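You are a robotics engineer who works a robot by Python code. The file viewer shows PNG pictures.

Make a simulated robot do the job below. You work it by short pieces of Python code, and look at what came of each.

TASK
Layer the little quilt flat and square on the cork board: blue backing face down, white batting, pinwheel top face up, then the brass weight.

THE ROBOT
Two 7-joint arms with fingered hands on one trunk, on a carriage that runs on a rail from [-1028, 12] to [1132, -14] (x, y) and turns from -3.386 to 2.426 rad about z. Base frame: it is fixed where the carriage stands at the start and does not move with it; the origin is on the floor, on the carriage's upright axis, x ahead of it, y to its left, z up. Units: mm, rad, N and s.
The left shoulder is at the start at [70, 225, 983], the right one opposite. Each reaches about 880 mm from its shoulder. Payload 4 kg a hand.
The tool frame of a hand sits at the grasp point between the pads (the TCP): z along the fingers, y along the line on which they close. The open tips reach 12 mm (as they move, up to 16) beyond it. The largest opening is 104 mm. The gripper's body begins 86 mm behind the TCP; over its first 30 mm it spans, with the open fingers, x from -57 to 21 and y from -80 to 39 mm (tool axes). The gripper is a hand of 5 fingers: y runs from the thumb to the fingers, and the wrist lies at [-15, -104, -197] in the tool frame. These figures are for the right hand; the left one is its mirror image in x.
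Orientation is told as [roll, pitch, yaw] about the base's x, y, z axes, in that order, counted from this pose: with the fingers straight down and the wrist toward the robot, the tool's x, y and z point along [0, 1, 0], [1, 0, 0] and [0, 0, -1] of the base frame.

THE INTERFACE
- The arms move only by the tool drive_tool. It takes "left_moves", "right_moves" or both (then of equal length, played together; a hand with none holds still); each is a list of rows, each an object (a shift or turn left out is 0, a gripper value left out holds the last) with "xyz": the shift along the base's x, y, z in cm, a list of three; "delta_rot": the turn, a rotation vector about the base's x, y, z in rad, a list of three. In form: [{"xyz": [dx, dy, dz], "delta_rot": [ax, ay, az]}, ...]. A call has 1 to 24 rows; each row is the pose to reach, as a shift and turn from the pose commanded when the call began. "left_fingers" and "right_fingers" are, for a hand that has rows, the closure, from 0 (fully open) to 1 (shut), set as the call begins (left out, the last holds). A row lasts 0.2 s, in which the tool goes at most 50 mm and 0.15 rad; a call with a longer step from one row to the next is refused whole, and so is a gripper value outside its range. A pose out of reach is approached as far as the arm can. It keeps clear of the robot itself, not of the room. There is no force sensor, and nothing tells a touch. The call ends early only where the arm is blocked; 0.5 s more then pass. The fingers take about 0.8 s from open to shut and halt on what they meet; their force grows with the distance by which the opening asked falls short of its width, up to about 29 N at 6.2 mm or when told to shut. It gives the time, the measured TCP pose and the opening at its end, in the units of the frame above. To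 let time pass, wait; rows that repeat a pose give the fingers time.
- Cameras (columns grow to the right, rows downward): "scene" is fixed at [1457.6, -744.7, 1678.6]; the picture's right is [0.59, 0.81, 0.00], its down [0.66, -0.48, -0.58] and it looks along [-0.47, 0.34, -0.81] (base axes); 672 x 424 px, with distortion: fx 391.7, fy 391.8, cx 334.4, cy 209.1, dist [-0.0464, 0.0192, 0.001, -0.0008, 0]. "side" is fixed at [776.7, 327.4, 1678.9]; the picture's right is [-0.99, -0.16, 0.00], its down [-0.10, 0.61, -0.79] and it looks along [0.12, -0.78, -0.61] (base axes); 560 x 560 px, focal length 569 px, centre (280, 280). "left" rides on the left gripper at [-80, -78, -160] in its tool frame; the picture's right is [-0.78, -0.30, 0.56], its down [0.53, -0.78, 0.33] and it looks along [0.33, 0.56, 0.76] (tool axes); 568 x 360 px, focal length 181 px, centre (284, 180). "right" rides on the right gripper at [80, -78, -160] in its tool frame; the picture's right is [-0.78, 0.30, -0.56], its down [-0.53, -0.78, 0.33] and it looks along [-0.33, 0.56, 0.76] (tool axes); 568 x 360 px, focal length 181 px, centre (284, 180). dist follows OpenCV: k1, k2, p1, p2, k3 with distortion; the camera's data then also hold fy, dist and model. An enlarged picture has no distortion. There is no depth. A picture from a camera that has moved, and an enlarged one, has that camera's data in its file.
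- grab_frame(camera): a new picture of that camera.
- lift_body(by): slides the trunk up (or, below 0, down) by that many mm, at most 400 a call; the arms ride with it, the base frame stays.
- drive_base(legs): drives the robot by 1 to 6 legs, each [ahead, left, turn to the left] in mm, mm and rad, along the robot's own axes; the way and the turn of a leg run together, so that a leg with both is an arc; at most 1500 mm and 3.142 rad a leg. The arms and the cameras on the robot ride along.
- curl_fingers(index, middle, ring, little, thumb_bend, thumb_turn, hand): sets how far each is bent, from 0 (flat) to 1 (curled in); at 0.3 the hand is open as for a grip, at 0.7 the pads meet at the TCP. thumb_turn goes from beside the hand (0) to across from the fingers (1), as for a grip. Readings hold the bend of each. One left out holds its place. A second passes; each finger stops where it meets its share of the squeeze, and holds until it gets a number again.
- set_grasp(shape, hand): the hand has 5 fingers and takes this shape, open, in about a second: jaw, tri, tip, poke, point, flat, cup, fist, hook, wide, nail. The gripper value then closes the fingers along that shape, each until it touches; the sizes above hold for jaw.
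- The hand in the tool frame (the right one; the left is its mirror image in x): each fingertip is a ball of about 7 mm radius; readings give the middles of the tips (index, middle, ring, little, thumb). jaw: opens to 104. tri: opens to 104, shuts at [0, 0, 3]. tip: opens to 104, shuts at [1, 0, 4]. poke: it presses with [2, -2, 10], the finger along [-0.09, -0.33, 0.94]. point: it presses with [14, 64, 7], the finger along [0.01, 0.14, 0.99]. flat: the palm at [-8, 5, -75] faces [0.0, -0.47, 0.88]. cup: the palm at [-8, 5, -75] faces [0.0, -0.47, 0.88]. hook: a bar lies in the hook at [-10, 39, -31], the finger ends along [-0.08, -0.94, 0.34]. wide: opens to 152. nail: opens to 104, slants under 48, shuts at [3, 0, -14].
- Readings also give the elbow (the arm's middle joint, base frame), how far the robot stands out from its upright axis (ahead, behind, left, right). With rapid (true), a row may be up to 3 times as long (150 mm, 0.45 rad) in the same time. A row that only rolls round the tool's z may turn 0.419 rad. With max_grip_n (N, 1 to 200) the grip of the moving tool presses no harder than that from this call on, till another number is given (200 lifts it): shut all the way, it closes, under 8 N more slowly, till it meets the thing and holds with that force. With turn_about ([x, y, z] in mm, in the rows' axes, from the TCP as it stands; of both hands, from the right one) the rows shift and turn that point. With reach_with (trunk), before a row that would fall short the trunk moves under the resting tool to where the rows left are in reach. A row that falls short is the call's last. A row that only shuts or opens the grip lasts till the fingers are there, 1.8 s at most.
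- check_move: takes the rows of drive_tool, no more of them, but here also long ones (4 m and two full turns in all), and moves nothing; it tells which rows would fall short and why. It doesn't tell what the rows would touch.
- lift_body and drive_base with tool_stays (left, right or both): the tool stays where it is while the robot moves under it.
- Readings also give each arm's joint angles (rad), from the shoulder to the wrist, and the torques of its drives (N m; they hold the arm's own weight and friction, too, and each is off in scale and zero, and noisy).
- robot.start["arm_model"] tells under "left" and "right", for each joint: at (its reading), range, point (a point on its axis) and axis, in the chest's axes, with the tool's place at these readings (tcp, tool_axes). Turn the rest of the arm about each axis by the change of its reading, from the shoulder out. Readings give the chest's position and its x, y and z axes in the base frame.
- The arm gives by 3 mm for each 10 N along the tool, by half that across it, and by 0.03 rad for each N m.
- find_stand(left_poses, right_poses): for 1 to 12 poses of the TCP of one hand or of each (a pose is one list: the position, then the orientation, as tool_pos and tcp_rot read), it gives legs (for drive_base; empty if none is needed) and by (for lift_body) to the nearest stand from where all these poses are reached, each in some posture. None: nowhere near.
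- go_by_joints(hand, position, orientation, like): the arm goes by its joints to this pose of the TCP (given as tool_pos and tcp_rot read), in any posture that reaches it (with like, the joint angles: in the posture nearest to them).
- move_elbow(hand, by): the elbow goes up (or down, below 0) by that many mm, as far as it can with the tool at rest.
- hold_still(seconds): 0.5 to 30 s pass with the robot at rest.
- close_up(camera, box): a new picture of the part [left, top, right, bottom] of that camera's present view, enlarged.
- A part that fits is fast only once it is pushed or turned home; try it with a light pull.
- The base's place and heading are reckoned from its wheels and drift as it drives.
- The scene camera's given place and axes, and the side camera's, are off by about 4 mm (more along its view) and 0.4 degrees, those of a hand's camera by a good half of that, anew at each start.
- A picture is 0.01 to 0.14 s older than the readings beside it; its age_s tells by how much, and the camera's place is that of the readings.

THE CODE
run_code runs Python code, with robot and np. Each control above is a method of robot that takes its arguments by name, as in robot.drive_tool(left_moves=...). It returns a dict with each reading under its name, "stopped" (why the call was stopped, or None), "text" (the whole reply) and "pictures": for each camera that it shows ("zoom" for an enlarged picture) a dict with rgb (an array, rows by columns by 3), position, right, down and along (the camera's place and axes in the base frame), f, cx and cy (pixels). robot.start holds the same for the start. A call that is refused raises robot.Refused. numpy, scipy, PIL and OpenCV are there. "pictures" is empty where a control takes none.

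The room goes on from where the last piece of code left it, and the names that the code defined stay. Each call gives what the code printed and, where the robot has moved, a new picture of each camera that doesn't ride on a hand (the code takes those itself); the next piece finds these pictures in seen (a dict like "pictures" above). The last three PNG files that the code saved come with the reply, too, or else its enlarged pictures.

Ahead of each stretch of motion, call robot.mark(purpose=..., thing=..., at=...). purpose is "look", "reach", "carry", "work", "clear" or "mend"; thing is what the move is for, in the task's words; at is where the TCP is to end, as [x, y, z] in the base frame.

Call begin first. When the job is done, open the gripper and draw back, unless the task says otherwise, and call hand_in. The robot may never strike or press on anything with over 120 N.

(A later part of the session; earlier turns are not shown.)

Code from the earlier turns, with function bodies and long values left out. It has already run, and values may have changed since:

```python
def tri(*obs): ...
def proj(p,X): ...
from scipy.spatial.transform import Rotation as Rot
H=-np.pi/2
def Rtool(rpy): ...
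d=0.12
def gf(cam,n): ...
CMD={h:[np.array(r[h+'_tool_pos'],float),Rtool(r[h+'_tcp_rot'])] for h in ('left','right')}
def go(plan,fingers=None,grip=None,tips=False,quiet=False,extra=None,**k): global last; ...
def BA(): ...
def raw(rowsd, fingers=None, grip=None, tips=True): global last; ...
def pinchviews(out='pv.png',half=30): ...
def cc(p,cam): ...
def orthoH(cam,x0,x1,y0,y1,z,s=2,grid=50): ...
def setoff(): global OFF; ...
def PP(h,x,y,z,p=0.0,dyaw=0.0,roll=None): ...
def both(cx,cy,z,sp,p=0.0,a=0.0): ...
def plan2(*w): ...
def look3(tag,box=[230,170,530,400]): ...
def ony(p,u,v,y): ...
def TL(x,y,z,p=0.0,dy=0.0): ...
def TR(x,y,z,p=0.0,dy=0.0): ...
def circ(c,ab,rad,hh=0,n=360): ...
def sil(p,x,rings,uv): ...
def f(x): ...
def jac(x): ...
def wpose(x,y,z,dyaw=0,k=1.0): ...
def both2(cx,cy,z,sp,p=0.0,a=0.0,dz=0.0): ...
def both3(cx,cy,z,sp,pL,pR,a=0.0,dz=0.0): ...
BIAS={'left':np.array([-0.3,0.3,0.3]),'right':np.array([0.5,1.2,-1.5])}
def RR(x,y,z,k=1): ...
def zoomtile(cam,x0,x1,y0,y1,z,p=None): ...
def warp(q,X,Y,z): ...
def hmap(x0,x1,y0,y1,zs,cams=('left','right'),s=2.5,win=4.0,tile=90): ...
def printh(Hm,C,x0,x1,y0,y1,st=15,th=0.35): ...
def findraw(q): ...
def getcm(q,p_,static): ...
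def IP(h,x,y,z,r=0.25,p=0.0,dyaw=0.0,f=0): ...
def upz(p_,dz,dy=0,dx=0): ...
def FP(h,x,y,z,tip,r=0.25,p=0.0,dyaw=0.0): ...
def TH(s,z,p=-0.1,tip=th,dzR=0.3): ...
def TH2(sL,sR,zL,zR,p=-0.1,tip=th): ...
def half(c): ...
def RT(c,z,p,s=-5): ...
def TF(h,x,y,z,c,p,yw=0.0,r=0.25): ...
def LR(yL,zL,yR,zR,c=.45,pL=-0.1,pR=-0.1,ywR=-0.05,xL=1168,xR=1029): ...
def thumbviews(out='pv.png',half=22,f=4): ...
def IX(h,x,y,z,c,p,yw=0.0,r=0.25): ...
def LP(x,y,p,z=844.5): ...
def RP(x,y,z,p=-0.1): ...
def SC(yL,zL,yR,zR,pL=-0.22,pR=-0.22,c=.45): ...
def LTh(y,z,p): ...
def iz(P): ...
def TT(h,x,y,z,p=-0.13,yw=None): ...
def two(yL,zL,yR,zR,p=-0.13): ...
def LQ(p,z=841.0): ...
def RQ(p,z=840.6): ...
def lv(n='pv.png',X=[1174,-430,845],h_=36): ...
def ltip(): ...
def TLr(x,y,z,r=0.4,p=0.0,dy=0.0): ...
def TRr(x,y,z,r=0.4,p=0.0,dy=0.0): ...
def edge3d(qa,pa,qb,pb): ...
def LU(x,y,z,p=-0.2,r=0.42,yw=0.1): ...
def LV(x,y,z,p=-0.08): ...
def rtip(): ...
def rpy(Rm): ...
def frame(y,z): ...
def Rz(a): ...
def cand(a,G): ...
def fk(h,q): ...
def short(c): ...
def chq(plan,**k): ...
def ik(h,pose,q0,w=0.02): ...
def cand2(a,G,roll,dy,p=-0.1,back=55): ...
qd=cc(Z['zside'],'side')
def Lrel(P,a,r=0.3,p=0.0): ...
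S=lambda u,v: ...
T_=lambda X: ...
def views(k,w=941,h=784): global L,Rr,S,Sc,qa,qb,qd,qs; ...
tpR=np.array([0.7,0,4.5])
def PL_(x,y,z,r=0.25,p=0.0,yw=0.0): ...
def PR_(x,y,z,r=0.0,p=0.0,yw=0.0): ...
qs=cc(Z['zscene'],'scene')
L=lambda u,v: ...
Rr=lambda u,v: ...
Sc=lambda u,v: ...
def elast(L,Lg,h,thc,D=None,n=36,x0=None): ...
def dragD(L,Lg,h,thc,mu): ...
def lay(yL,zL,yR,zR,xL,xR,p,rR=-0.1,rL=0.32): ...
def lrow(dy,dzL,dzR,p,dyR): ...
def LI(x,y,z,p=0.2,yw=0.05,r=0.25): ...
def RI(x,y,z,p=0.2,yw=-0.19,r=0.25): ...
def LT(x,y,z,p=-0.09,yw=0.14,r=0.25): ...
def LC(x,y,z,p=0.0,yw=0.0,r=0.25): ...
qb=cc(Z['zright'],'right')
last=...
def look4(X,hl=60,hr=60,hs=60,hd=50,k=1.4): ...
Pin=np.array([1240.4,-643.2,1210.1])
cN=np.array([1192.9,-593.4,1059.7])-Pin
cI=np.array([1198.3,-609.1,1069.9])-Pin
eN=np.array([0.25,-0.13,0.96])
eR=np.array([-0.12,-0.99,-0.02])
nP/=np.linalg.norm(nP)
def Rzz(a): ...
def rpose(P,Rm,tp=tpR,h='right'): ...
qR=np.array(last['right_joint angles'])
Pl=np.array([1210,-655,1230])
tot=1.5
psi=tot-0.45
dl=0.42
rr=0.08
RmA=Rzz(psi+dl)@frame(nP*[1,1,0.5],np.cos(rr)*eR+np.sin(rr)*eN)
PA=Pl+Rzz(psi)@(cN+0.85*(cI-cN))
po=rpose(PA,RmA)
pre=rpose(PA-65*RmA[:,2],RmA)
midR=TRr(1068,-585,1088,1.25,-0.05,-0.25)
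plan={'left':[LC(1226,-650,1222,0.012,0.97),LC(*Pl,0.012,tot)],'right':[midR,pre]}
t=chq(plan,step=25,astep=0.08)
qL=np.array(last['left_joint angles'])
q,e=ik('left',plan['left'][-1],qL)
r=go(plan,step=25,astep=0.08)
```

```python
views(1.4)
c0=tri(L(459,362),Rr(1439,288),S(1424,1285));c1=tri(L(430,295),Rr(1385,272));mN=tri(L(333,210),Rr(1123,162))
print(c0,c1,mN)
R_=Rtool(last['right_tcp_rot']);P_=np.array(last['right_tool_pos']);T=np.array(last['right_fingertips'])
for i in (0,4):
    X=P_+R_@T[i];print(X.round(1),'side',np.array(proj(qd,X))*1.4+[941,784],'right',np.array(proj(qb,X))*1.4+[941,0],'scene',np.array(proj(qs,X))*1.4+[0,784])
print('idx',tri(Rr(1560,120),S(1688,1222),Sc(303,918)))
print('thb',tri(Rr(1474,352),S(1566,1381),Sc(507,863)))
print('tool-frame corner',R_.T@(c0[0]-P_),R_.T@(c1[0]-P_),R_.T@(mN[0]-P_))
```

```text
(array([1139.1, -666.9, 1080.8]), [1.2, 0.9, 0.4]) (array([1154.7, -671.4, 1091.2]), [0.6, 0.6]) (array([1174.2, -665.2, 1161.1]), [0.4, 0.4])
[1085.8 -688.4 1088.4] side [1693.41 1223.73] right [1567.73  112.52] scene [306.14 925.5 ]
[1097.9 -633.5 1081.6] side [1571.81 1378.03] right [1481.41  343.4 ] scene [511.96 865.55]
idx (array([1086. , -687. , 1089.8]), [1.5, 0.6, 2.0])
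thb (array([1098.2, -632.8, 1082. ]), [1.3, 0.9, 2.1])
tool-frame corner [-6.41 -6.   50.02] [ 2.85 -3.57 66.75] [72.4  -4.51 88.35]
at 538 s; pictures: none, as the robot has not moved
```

```python
tgt=c0[0]+0.86*(c1[0]-c0[0])-np.array([0.2,1.0,0.9])
sh=tgt-(P_+R_@tpR);print(sh)
po2=list(CMD['right'][0]+sh)+rpy(CMD['right'][1])
t=chq({'right':[po2]},step=18);print(t)
if t.startswith('every'):
    r=go({'right':[po2]},step=18);rtip()
    look4(tgt,hl=30,hr=35,hs=35,hd=30)
```

```text
[59.14 -9.44  2.71]
every row is in reach
left [1211.5 -654.6 1233.1] [-0.252, 0.014, -0.197] dev [ 1.  -0.1  0.1] w 4.0 q [ 2.    0.26 -1.7   1.24  1.3  -1.89  2.19]
right [1147.6 -671.1 1088.1] [1.633, -0.14, -1.786] dev [-0.2 -0.6  0.3] w 42.3 q [ 0.54  0.16 -0.59  1.56 -2.7   0.21 -1.64]
chest [1024.8, -12.3, 1237.5] t 539.3
R index [1144.6 -698.  1091.6] thumb [1156.7 -643.1 1084.3] [-0.5, 27.1, 2.8] [0.1, -29.5, 2.9] [0.54, 0.93, 0.95, 0.96, 0.55, 1.0]
[(360, 568, 3), (360, 568, 3), (422, 672, 3), (560, 560, 3)]
at 542 s; pictures: scene, side, v.png
```

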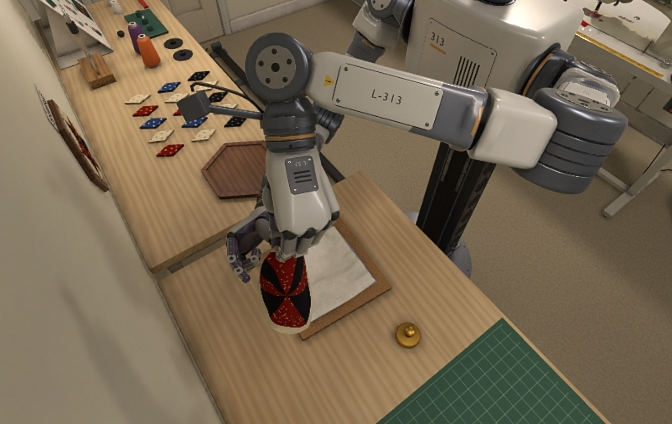

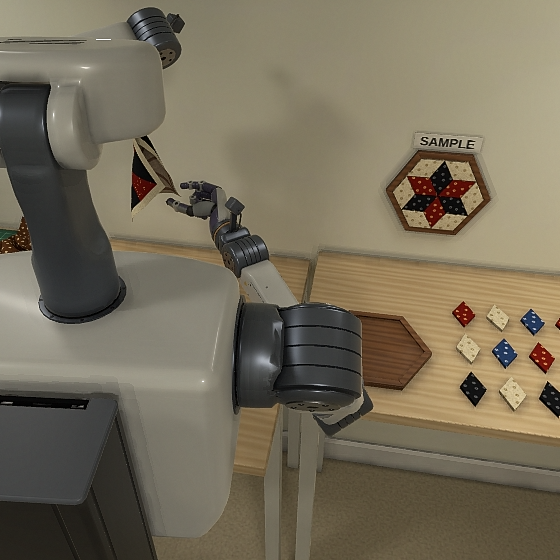

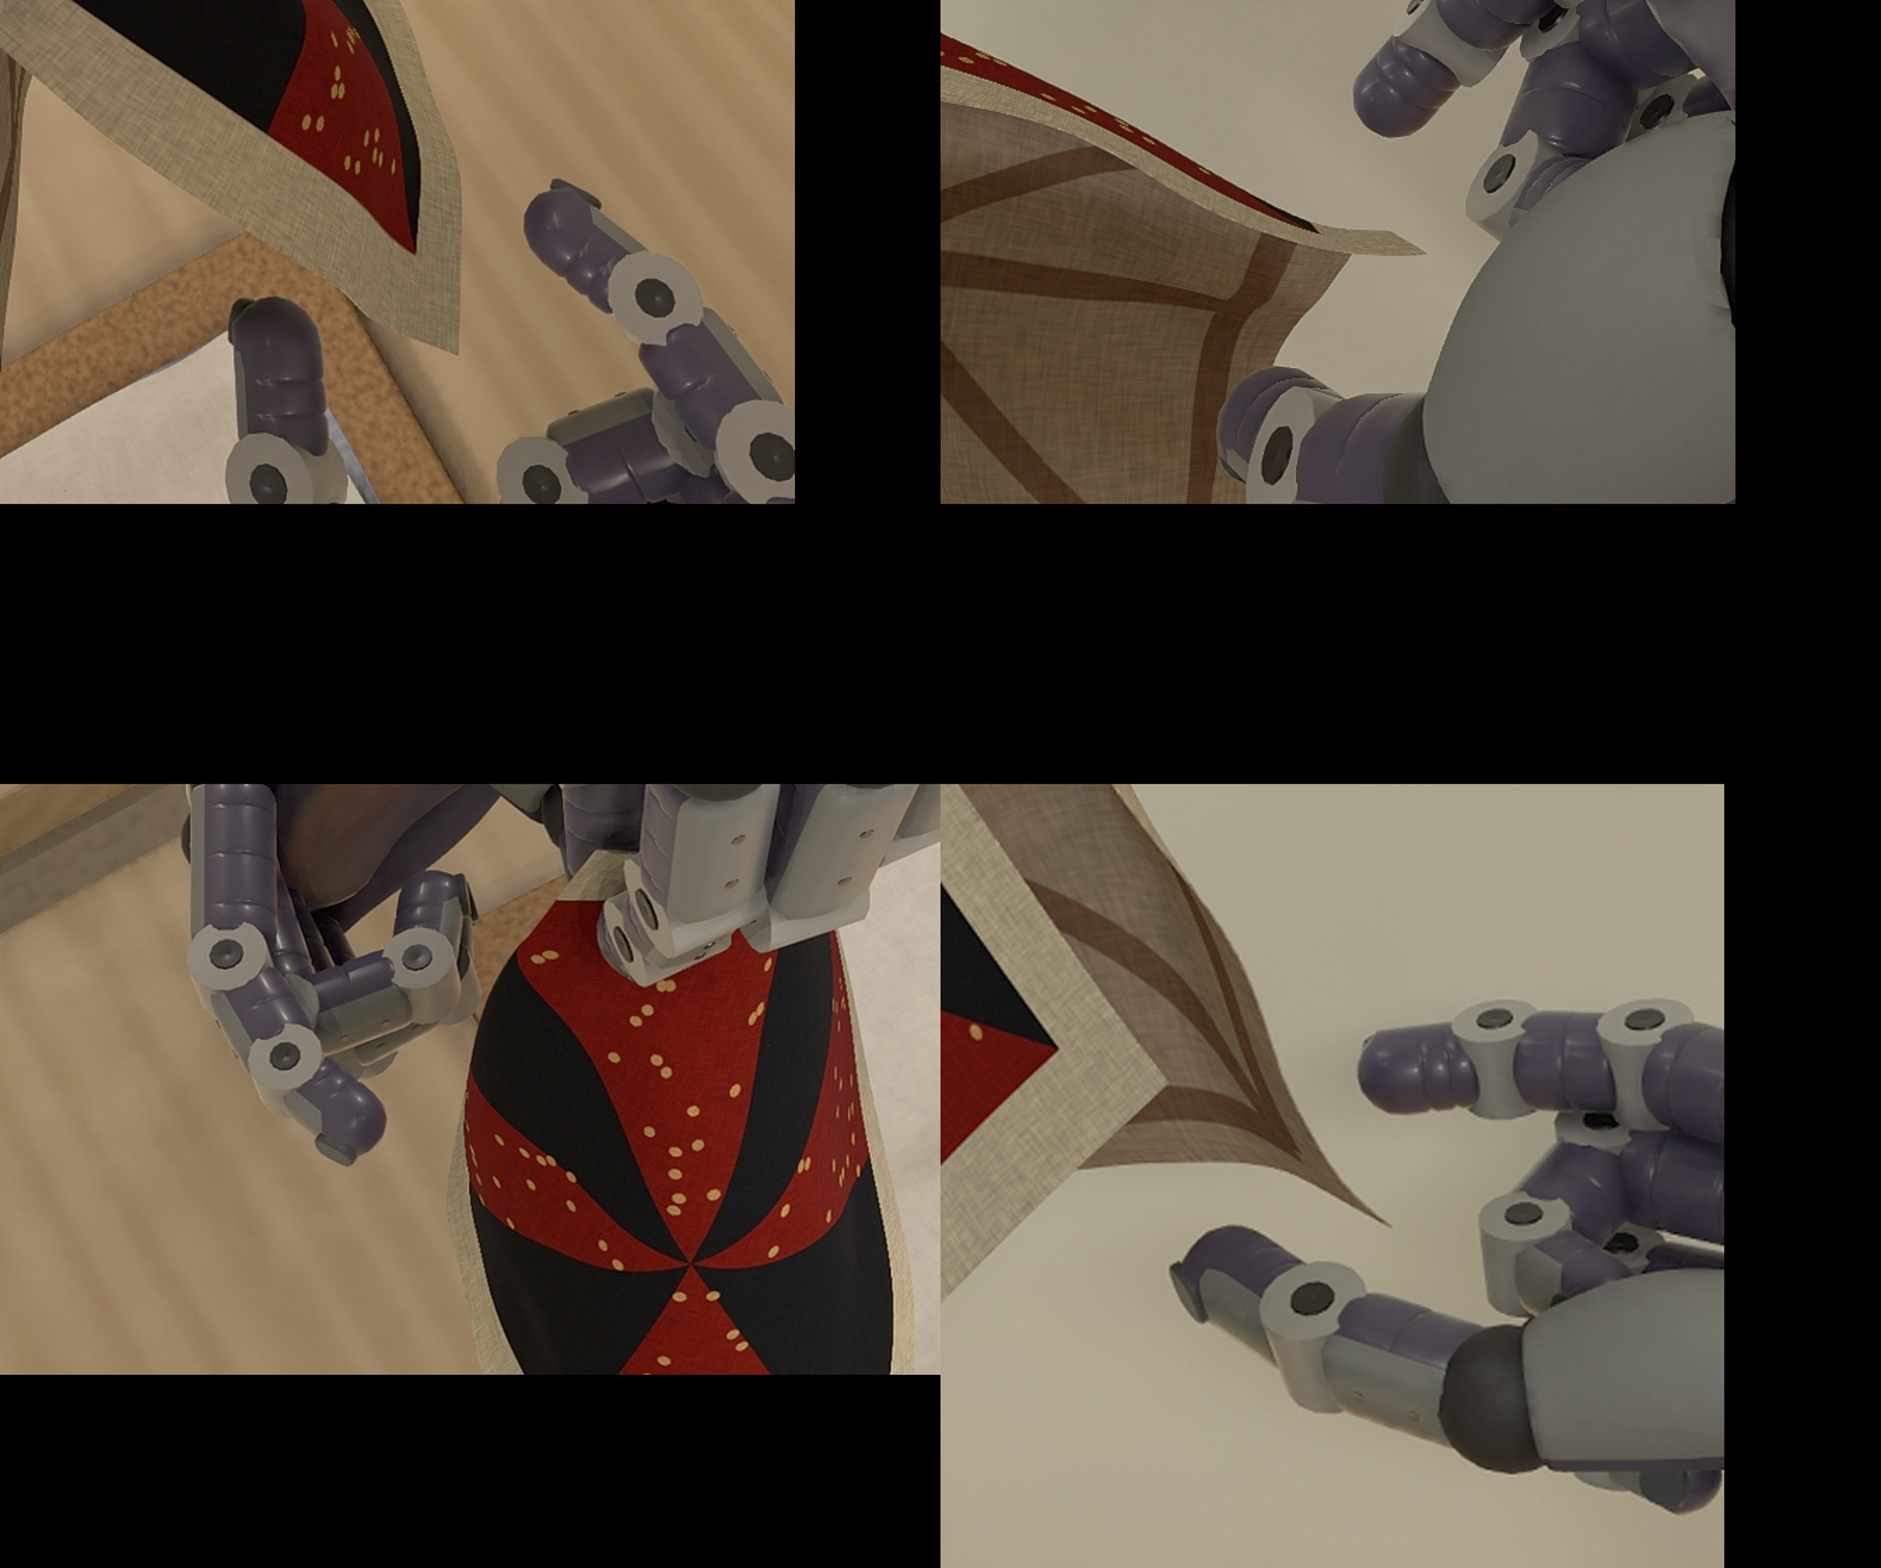

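```python
views(1.4)
c0=tri(L(459,354),Rr(1427,254),S(1393,1227));c1=tri(L(415,255),Rr(1320,233))
ti=tri(L(559,224),Rr(1392,98),S(1400,1073),Sc(348,1118));tt=tri(L(279,337),Rr(1272,422),S(1228,1268))
R_=Rtool(last['right_tcp_rot']);P_=np.array(last['right_tool_pos'])
for n_,v in (('corner',c0),('inner',c1),('idx',ti),('thb',tt)): print(n_,(R_.T@(v[0]-P_)).round(1),v[1])
pc=R_.T@(c1[0]-P_)
if abs(pc[0]-3)<4 and abs(pc[2]-7)<4:
    r=raw({'right':[po2]*7},fingers={'right':1.0});rtip()
    look4(tgt,hl=30,hr=35,hs=35,hd=30)
```

```text
corner [-6.4 -2.4 -9.6] [0.3, 0.1, 0.2]
inner [ 3.  -0.3  7.3] [0.0, 0.0]
idx [ 1.3 25.6  2.9] [1.0, 0.9, 0.6, 2.2]
thb [  2.1 -30.3   3.2] [0.4, 0.2, 0.5]
left [1211.4 -654.6 1233.1] [-0.252, 0.014, -0.197] dev [ 0.9 -0.1  0.1] w 4.0 q [ 2.    0.26 -1.7   1.24  1.3  -1.89  2.19]
   tool [[-1.0, 6.5, 2.6], [9.3, -3.5, -56.8], [25.4, -4.1, -63.3], [36.7, -5.6, -69.7], [0.0, -8.5, 2.2]] bend [0.7, 0.99, 1.0, 1.0, 0.68, 1.0]
   index [1217.4 -657.5 1230.7] thumb [1202.9 -653.5 1231.1] others z [1285.8 1288.1 1291.5] tau [15.9  -2.66  7.54 -2.69 -0.82  0.26 -0.22]
right [1147.2 -671.2 1087.8] [1.631, -0.139, -1.787] dev [-0.6 -0.7  0. ] w 0.0 q [ 0.54  0.16 -0.59  1.56 -2.71  0.21 -1.64]
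   tool [[4.4, 2.5, 4.1], [-8.2, -3.2, -58.7], [-24.8, -6.0, -63.0], [-35.4, -7.2, -70.3], [-2.8, -3.8, 2.8]] bend [0.71, 1.0, 1.0, 1.0, 0.7, 1.0]
   index [1150.5 -673.8 1092.7] thumb [1150.8 -668.5 1084.7] others z [1075.8 1058.7 1047.6] tau [12.67 -2.19  2.57  6.73 -0.08 -1.   -0.06]
chest [1024.7, -12.3, 1237.5] t 545.1
R index [1150.5 -673.8 1092.7] thumb [1150.8 -668.5 1084.7] [4.4, 2.5, 4.1] [-2.8, -3.8, 2.8] [0.71, 1.0, 1.0, 1.0, 0.7, 1.0]
[(360, 568, 3), (360, 568, 3), (422, 672, 3), (560, 560, 3)]
at 547 s; pictures: scene, side, v.png
```

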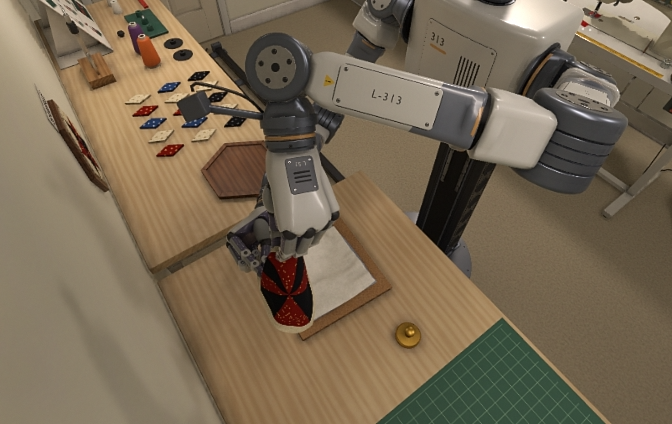

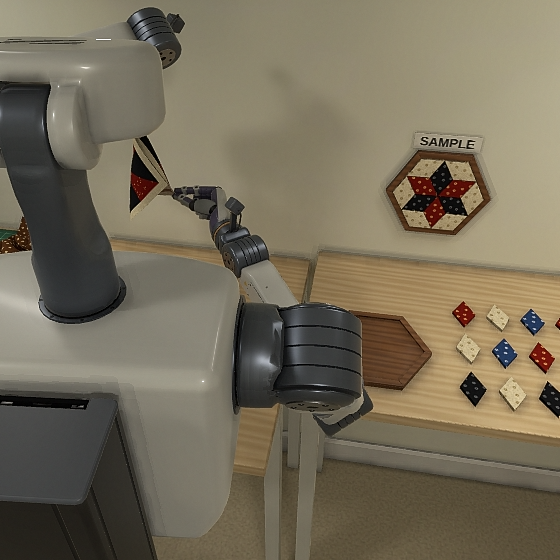

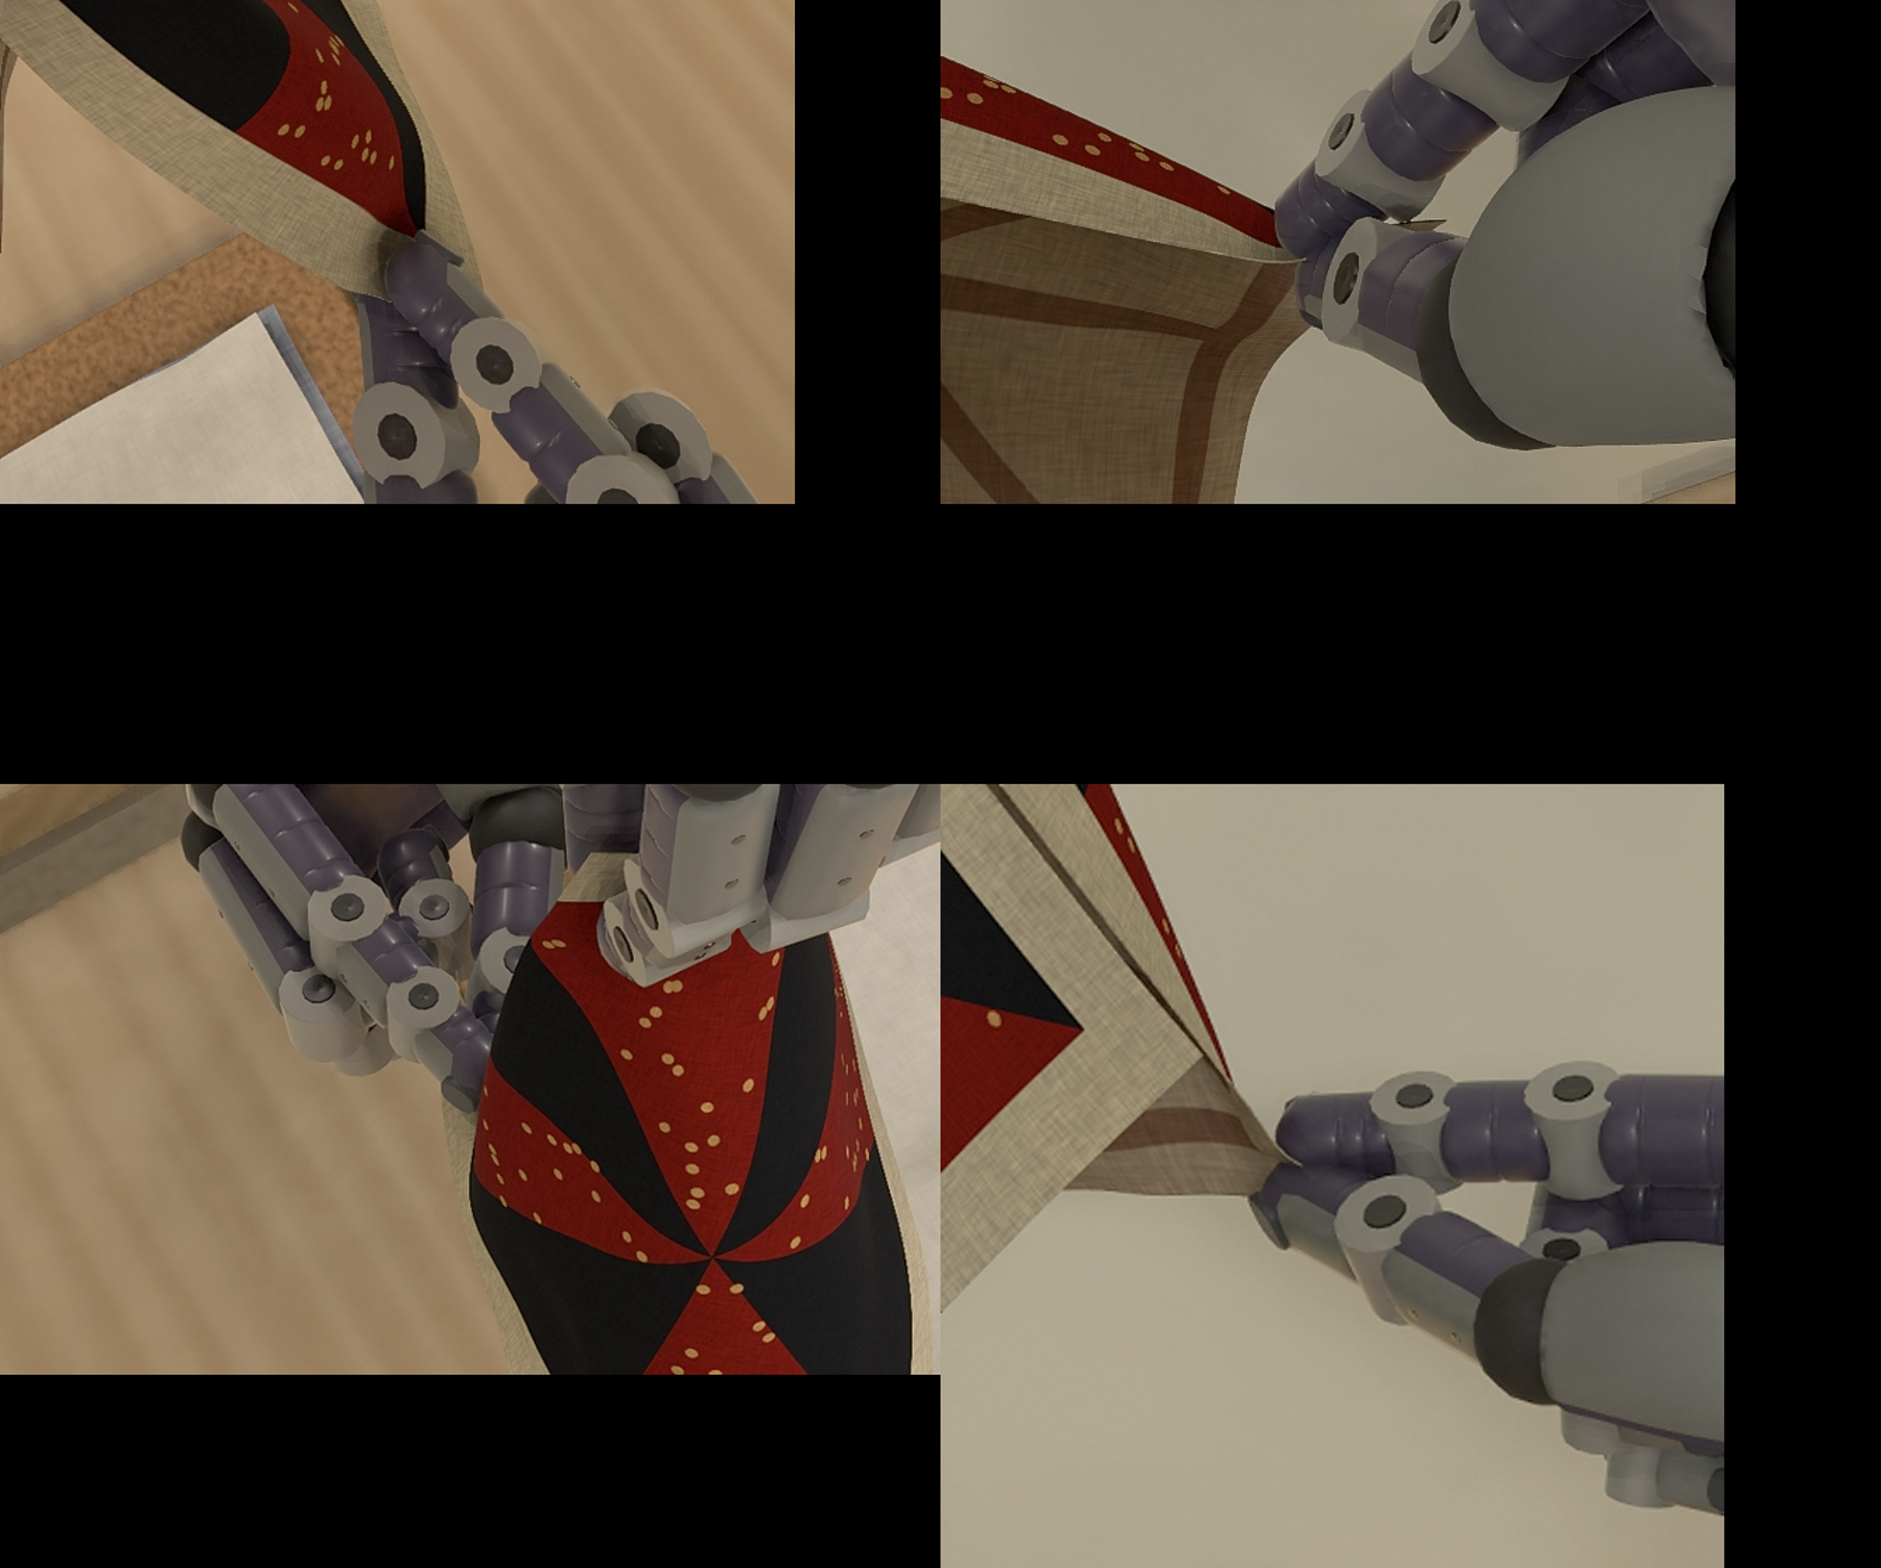

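```python
r=raw({'right':[po2]*4},fingers={'right':1.0},grip=5,tips=False);rtip();ltip()
look4(tgt,hl=22,hr=25,hs=25,hd=20)
```

```text
left [1211.4 -654.5 1233.2] [-0.252, 0.014, -0.197] dev [ 0.9 -0.   0.2] w 4.0 q [ 2.    0.26 -1.7   1.24  1.3  -1.89  2.19]
right [1147.2 -671.1 1087.9] [1.633, -0.138, -1.787] dev [-0.6 -0.6  0.1] w 0.0 q [ 0.54  0.16 -0.59  1.56 -2.71  0.21 -1.64]
chest [1024.7, -12.3, 1237.5] t 548.3
R index [1149.2 -672.3 1090.5] thumb [1152.3 -668.2 1081.7] [2.3, 1.1, 2.4] [-5.9, -4.7, 4.0] [0.7, 1.0, 1.0, 1.0, 0.7, 1.0]
index [1217.4 -657.4 1230.8] thumb [1202.9 -653.4 1231.2] [-1.0, 6.5, 2.6] [0.0, -8.5, 2.2] [0.7, 0.99, 1.0, 1.0, 0.68, 1.0]
[(360, 568, 3), (360, 568, 3), (422, 672, 3), (560, 560, 3)]
at 550 s; pictures: scene, side, v.png
```

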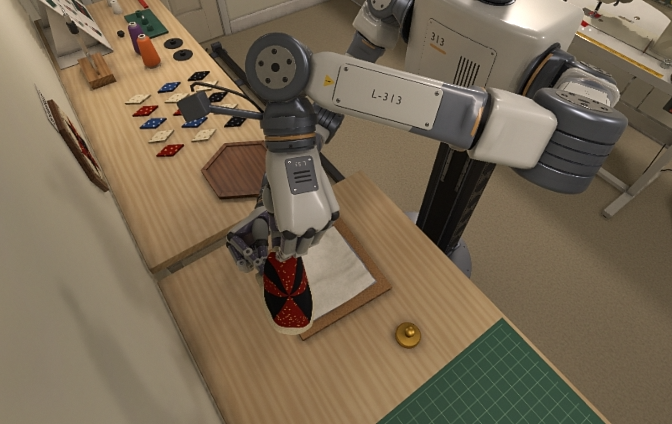

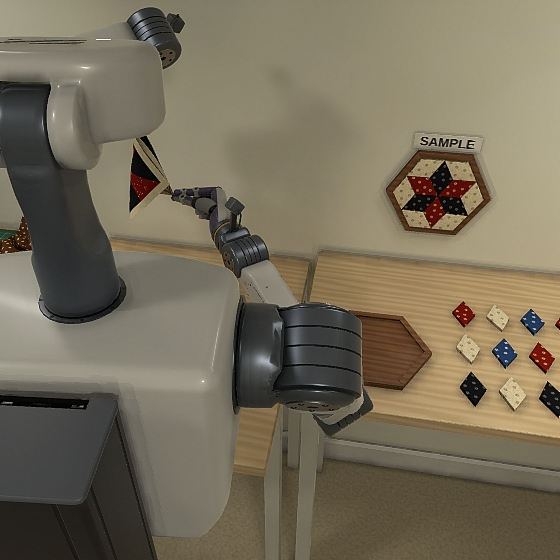

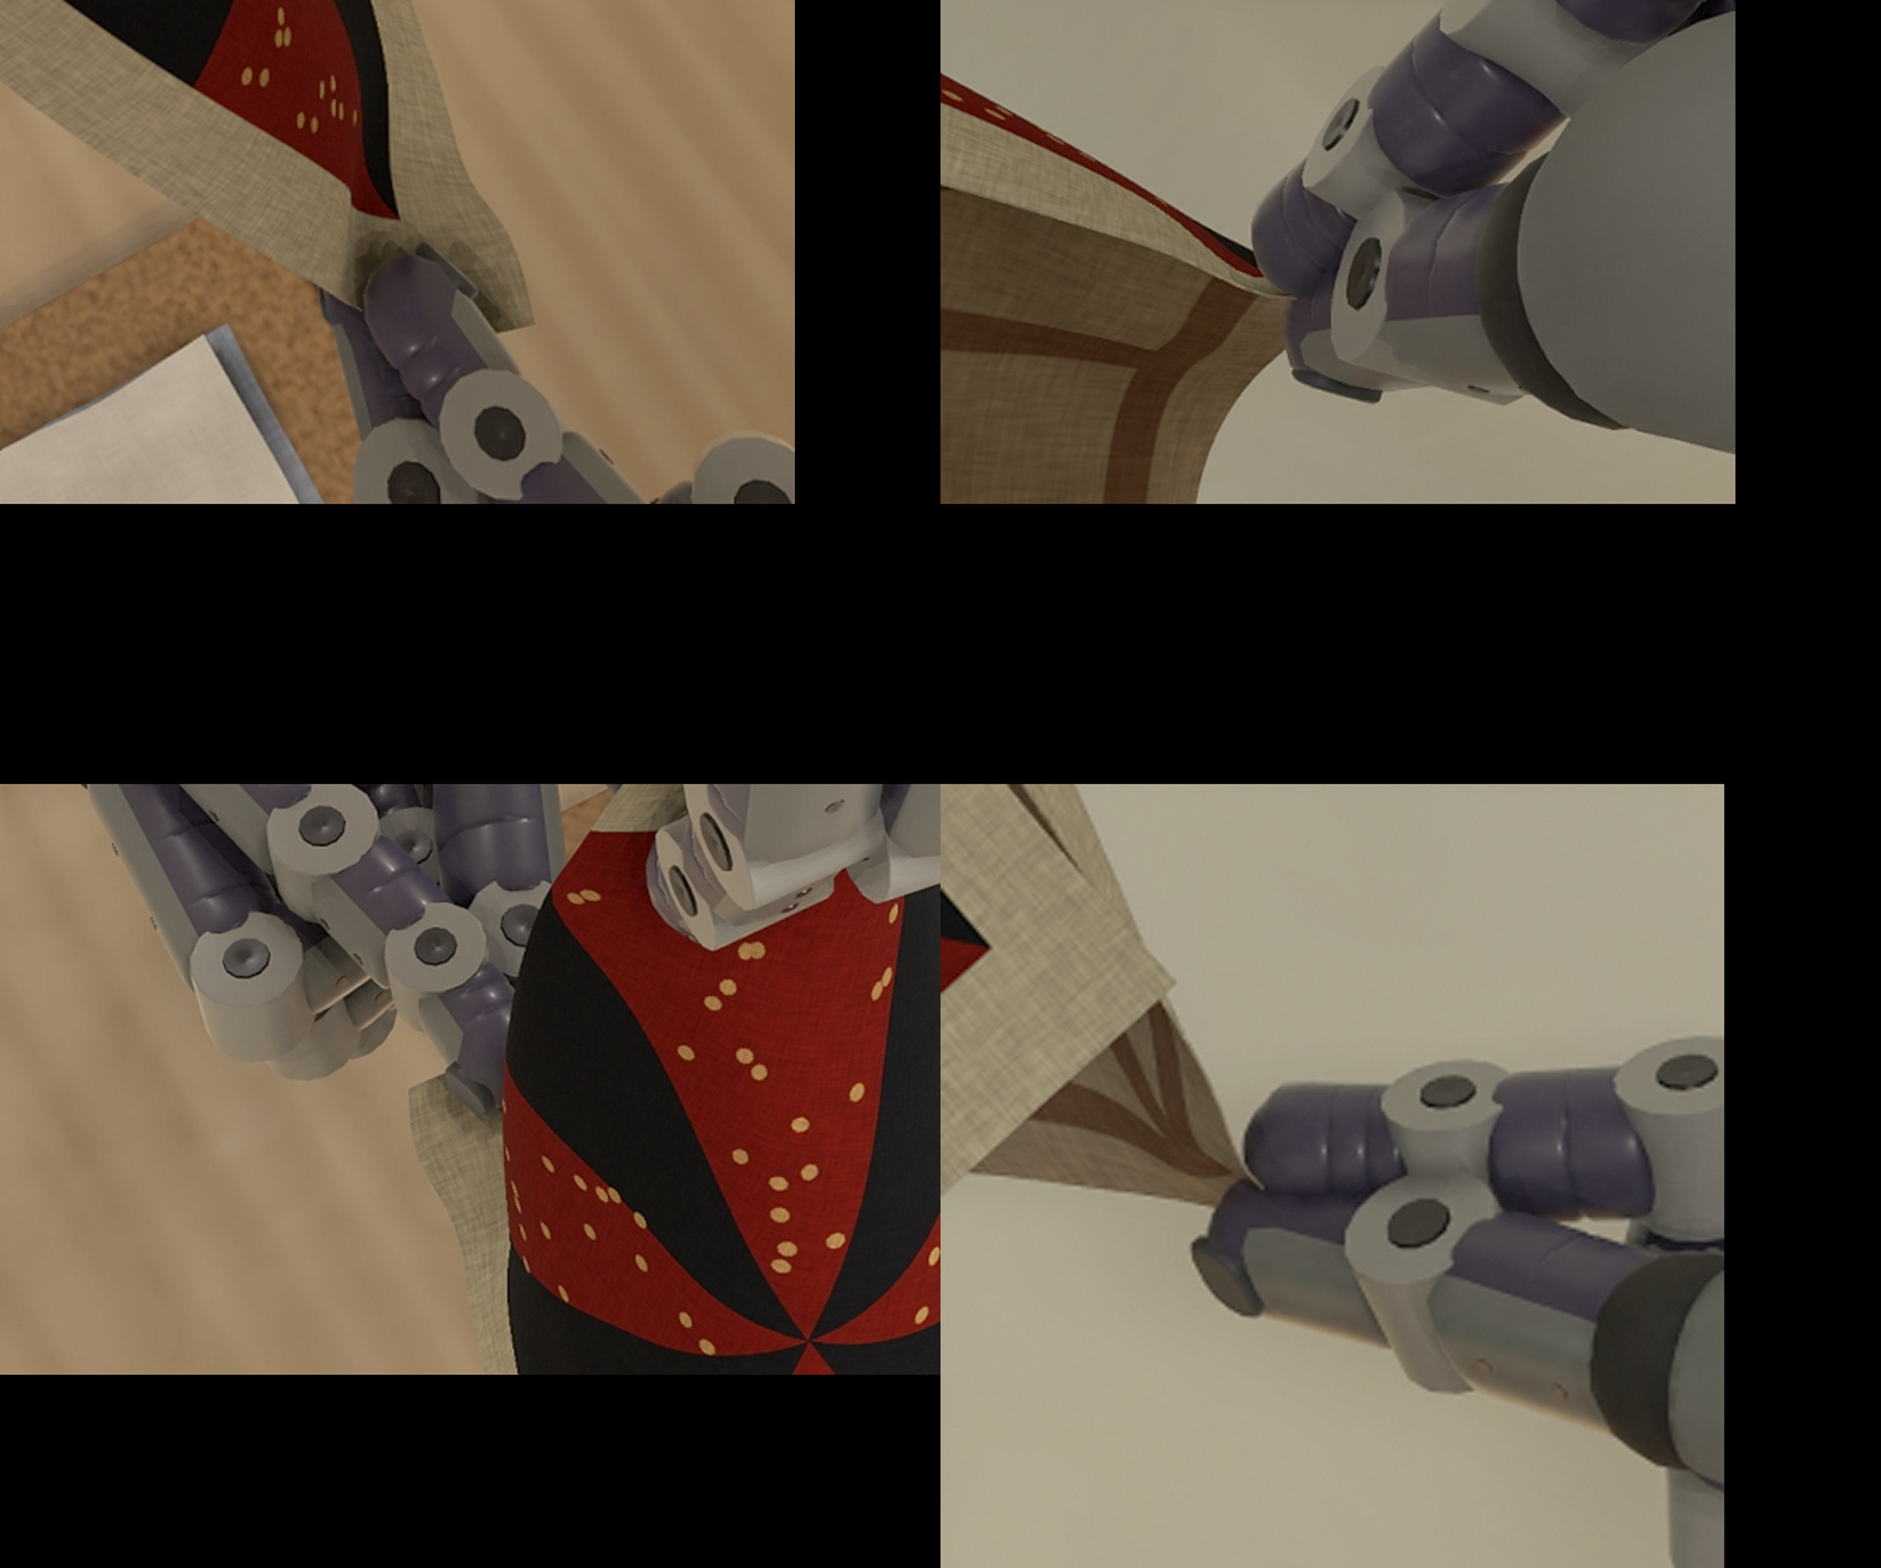

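```python
robot.mark(purpose='mend',thing='pinwheel top, second corner',at=[float(x) for x in tgt])
r=raw({'right':[po2]*5},fingers={'right':0.76},tips=False);rtip()
look4(tgt,hl=22,hr=25,hs=25,hd=20)
```

```text
left [1211.4 -654.5 1233.2] [-0.252, 0.014, -0.197] dev [ 0.9 -0.   0.2] w 4.0 q [ 2.    0.26 -1.7   1.24  1.3  -1.89  2.19]
right [1147.2 -671.1 1087.9] [1.631, -0.138, -1.787] dev [-0.6 -0.6  0.1] w 24.1 q [ 0.54  0.16 -0.59  1.56 -2.71  0.21 -1.64]
chest [1024.7, -12.3, 1237.5] t 551.4
R index [1147.2 -690.8 1091. ] thumb [1154.  -652.2 1085.4] [0.2, 19.5, 4.2] [0.1, -20.1, 2.6] [0.59, 0.93, 0.95, 0.96, 0.6, 1.0]
[(360, 568, 3), (360, 568, 3), (422, 672, 3), (560, 560, 3)]
at 554 s; pictures: scene, side, v.png
```

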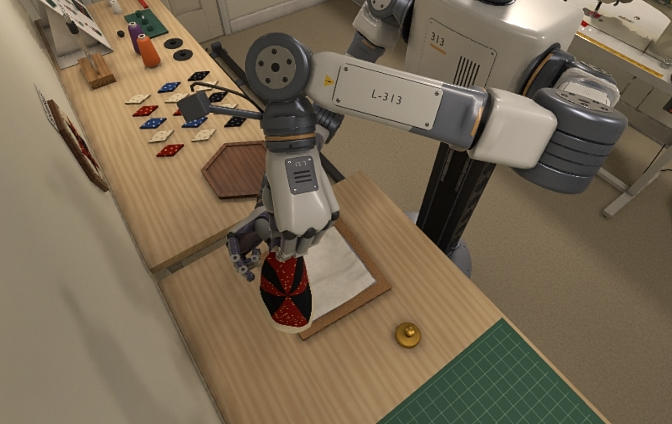

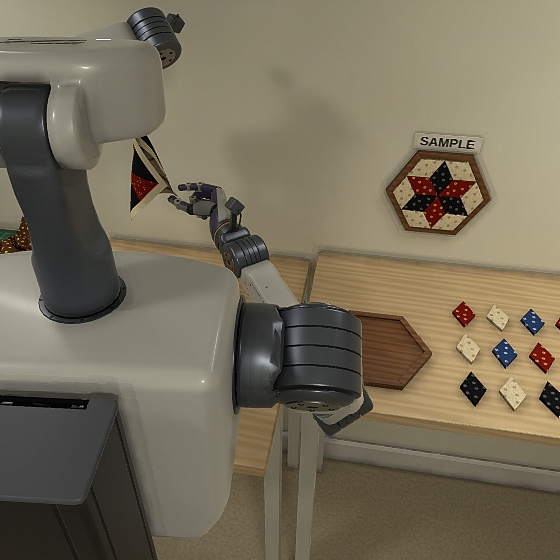

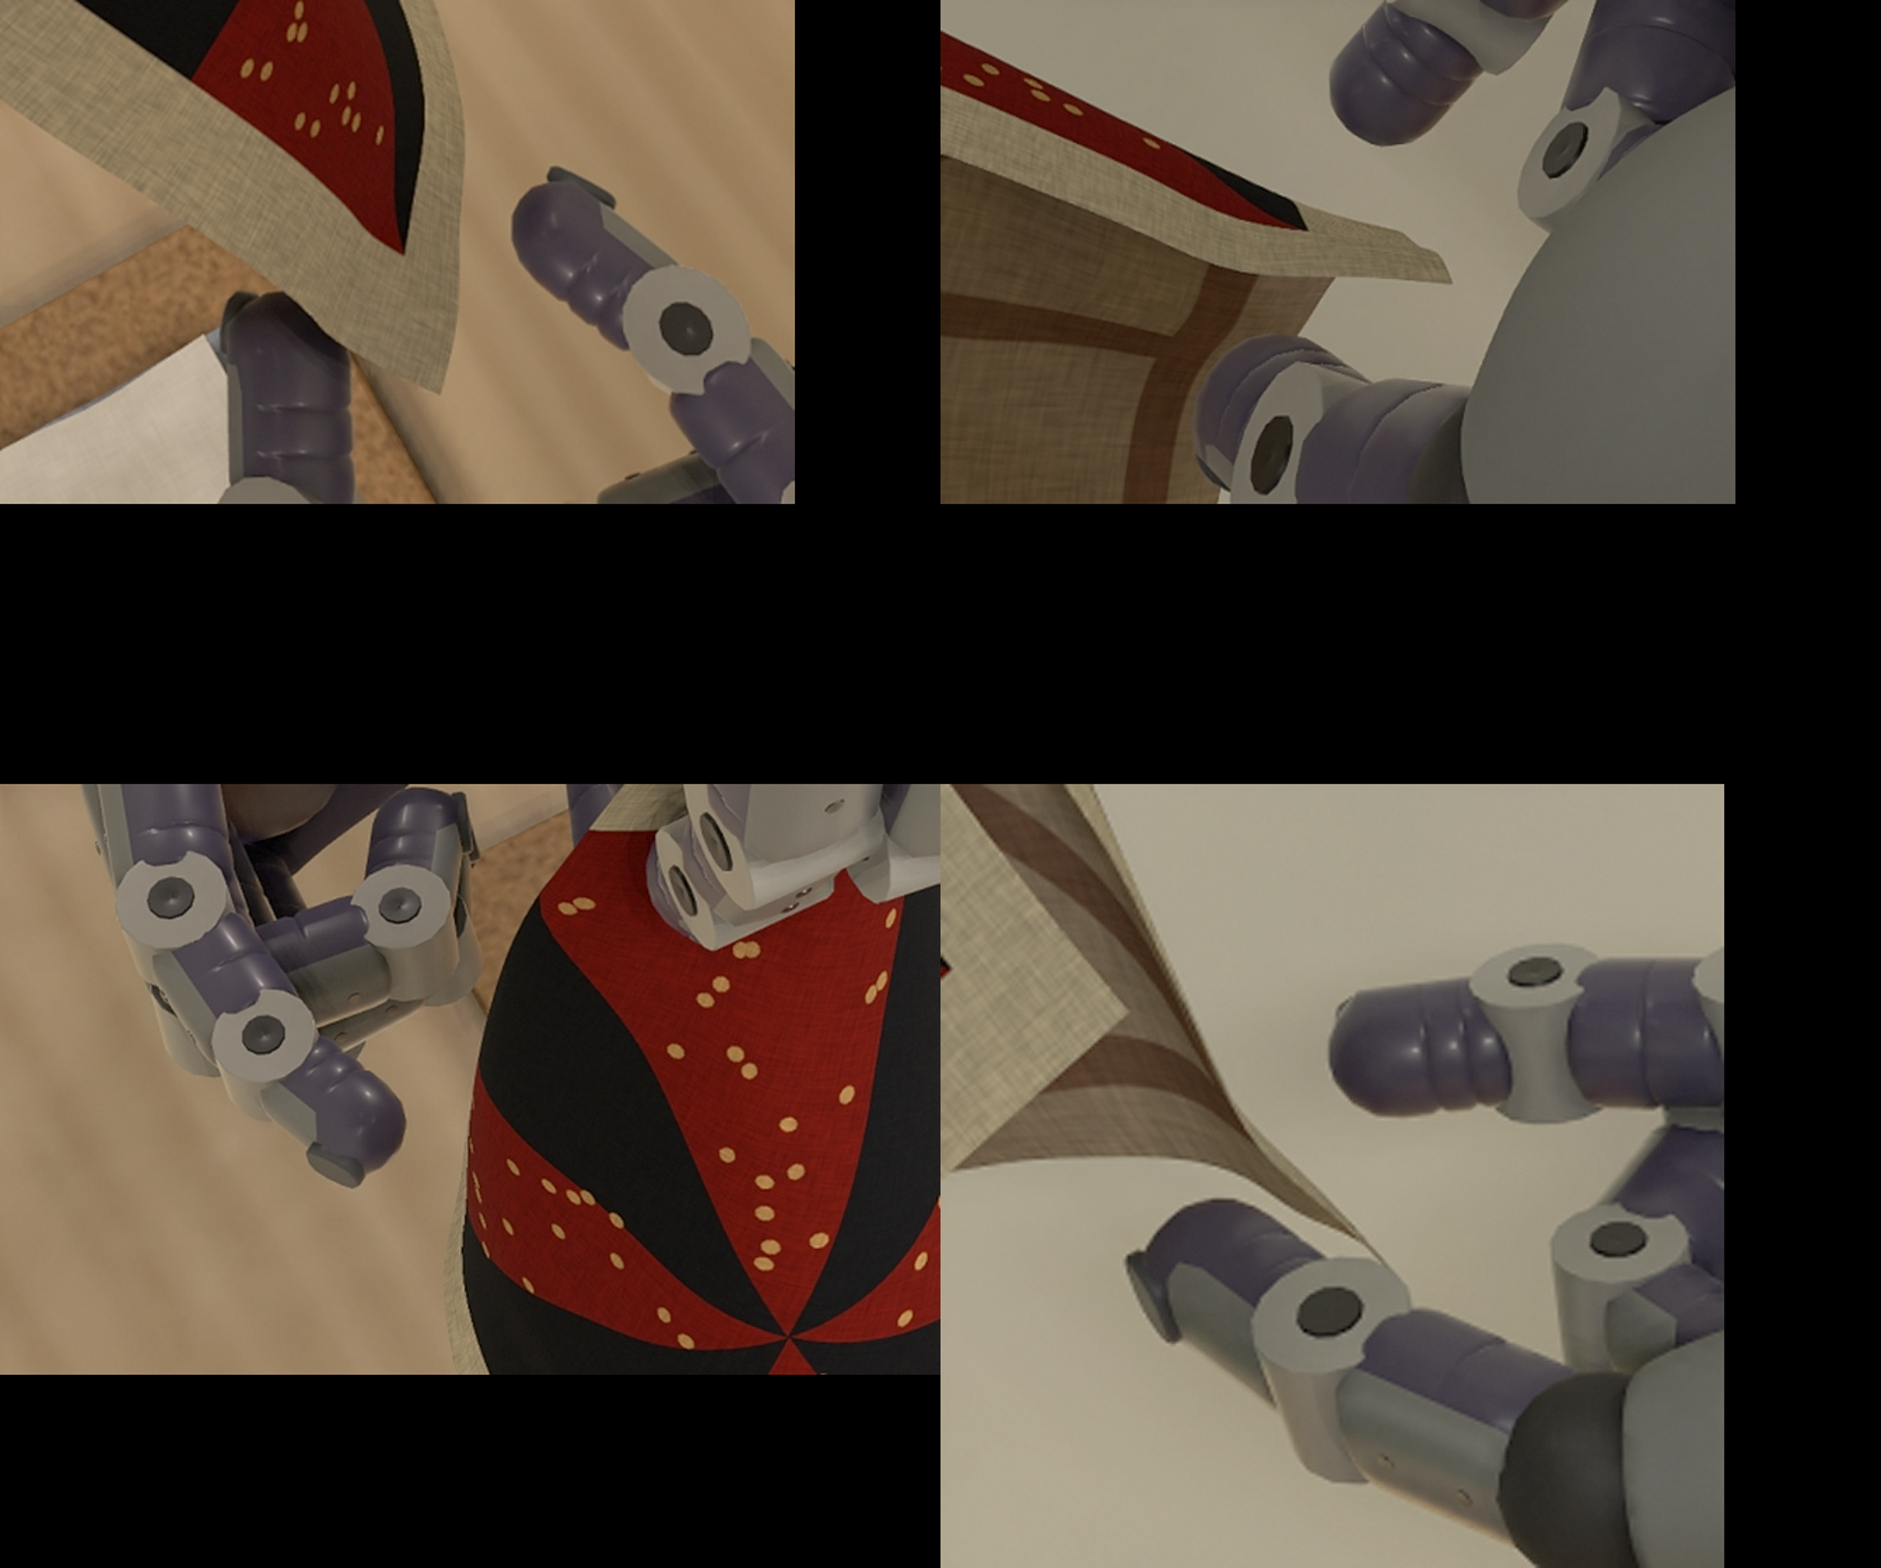

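```python
views(1.4)
c0=tri(L(441,394),Rr(1452,283));c1=tri(L(404,255),Rr(1308,231))
R_=Rtool(last['right_tcp_rot']);P_=np.array(last['right_tool_pos'])
for n_,v in (('corner',c0),('inner',c1)): print(n_,(R_.T@(v[0]-P_)).round(1),v[1])
po3=list(np.array(po2[:3])+R_@np.array([1.5,0,4.0]))+po2[3:]
r=raw({'right':[po3]*8},fingers={'right':1.0},grip=3,tips=False);rtip();print(r['right_gripper_width'])
look4(tgt,hl=22,hr=25,hs=25,hd=20)
```

```text
corner [-6.  -6.5 -8.6] [0.9, 0.9]
inner [ 3.5 -1.7  8.2] [0.8, 0.8]
left [1211.4 -654.5 1233.2] [-0.252, 0.014, -0.197] dev [ 0.9 -0.   0.2] w 4.0 q [ 2.    0.26 -1.7   1.24  1.3  -1.89  2.19]
right [1152.3 -671.7 1089.8] [1.631, -0.138, -1.787] dev [ 0.6 -0.6  0.3] w 0.1 q [ 0.54  0.15 -0.59  1.55 -2.71  0.22 -1.64]
chest [1024.7, -12.3, 1237.5] t 559.4
R index [1155.5 -675.7 1092. ] thumb [1158.2 -664.9 1089.3] [1.5, 3.5, 4.1] [0.3, -7.9, 4.3] [0.68, 0.97, 0.98, 0.99, 0.7, 1.0]
0.1
[(360, 568, 3), (360, 568, 3), (422, 672, 3), (560, 560, 3)]
at 563 s; pictures: scene, side, v.png
```

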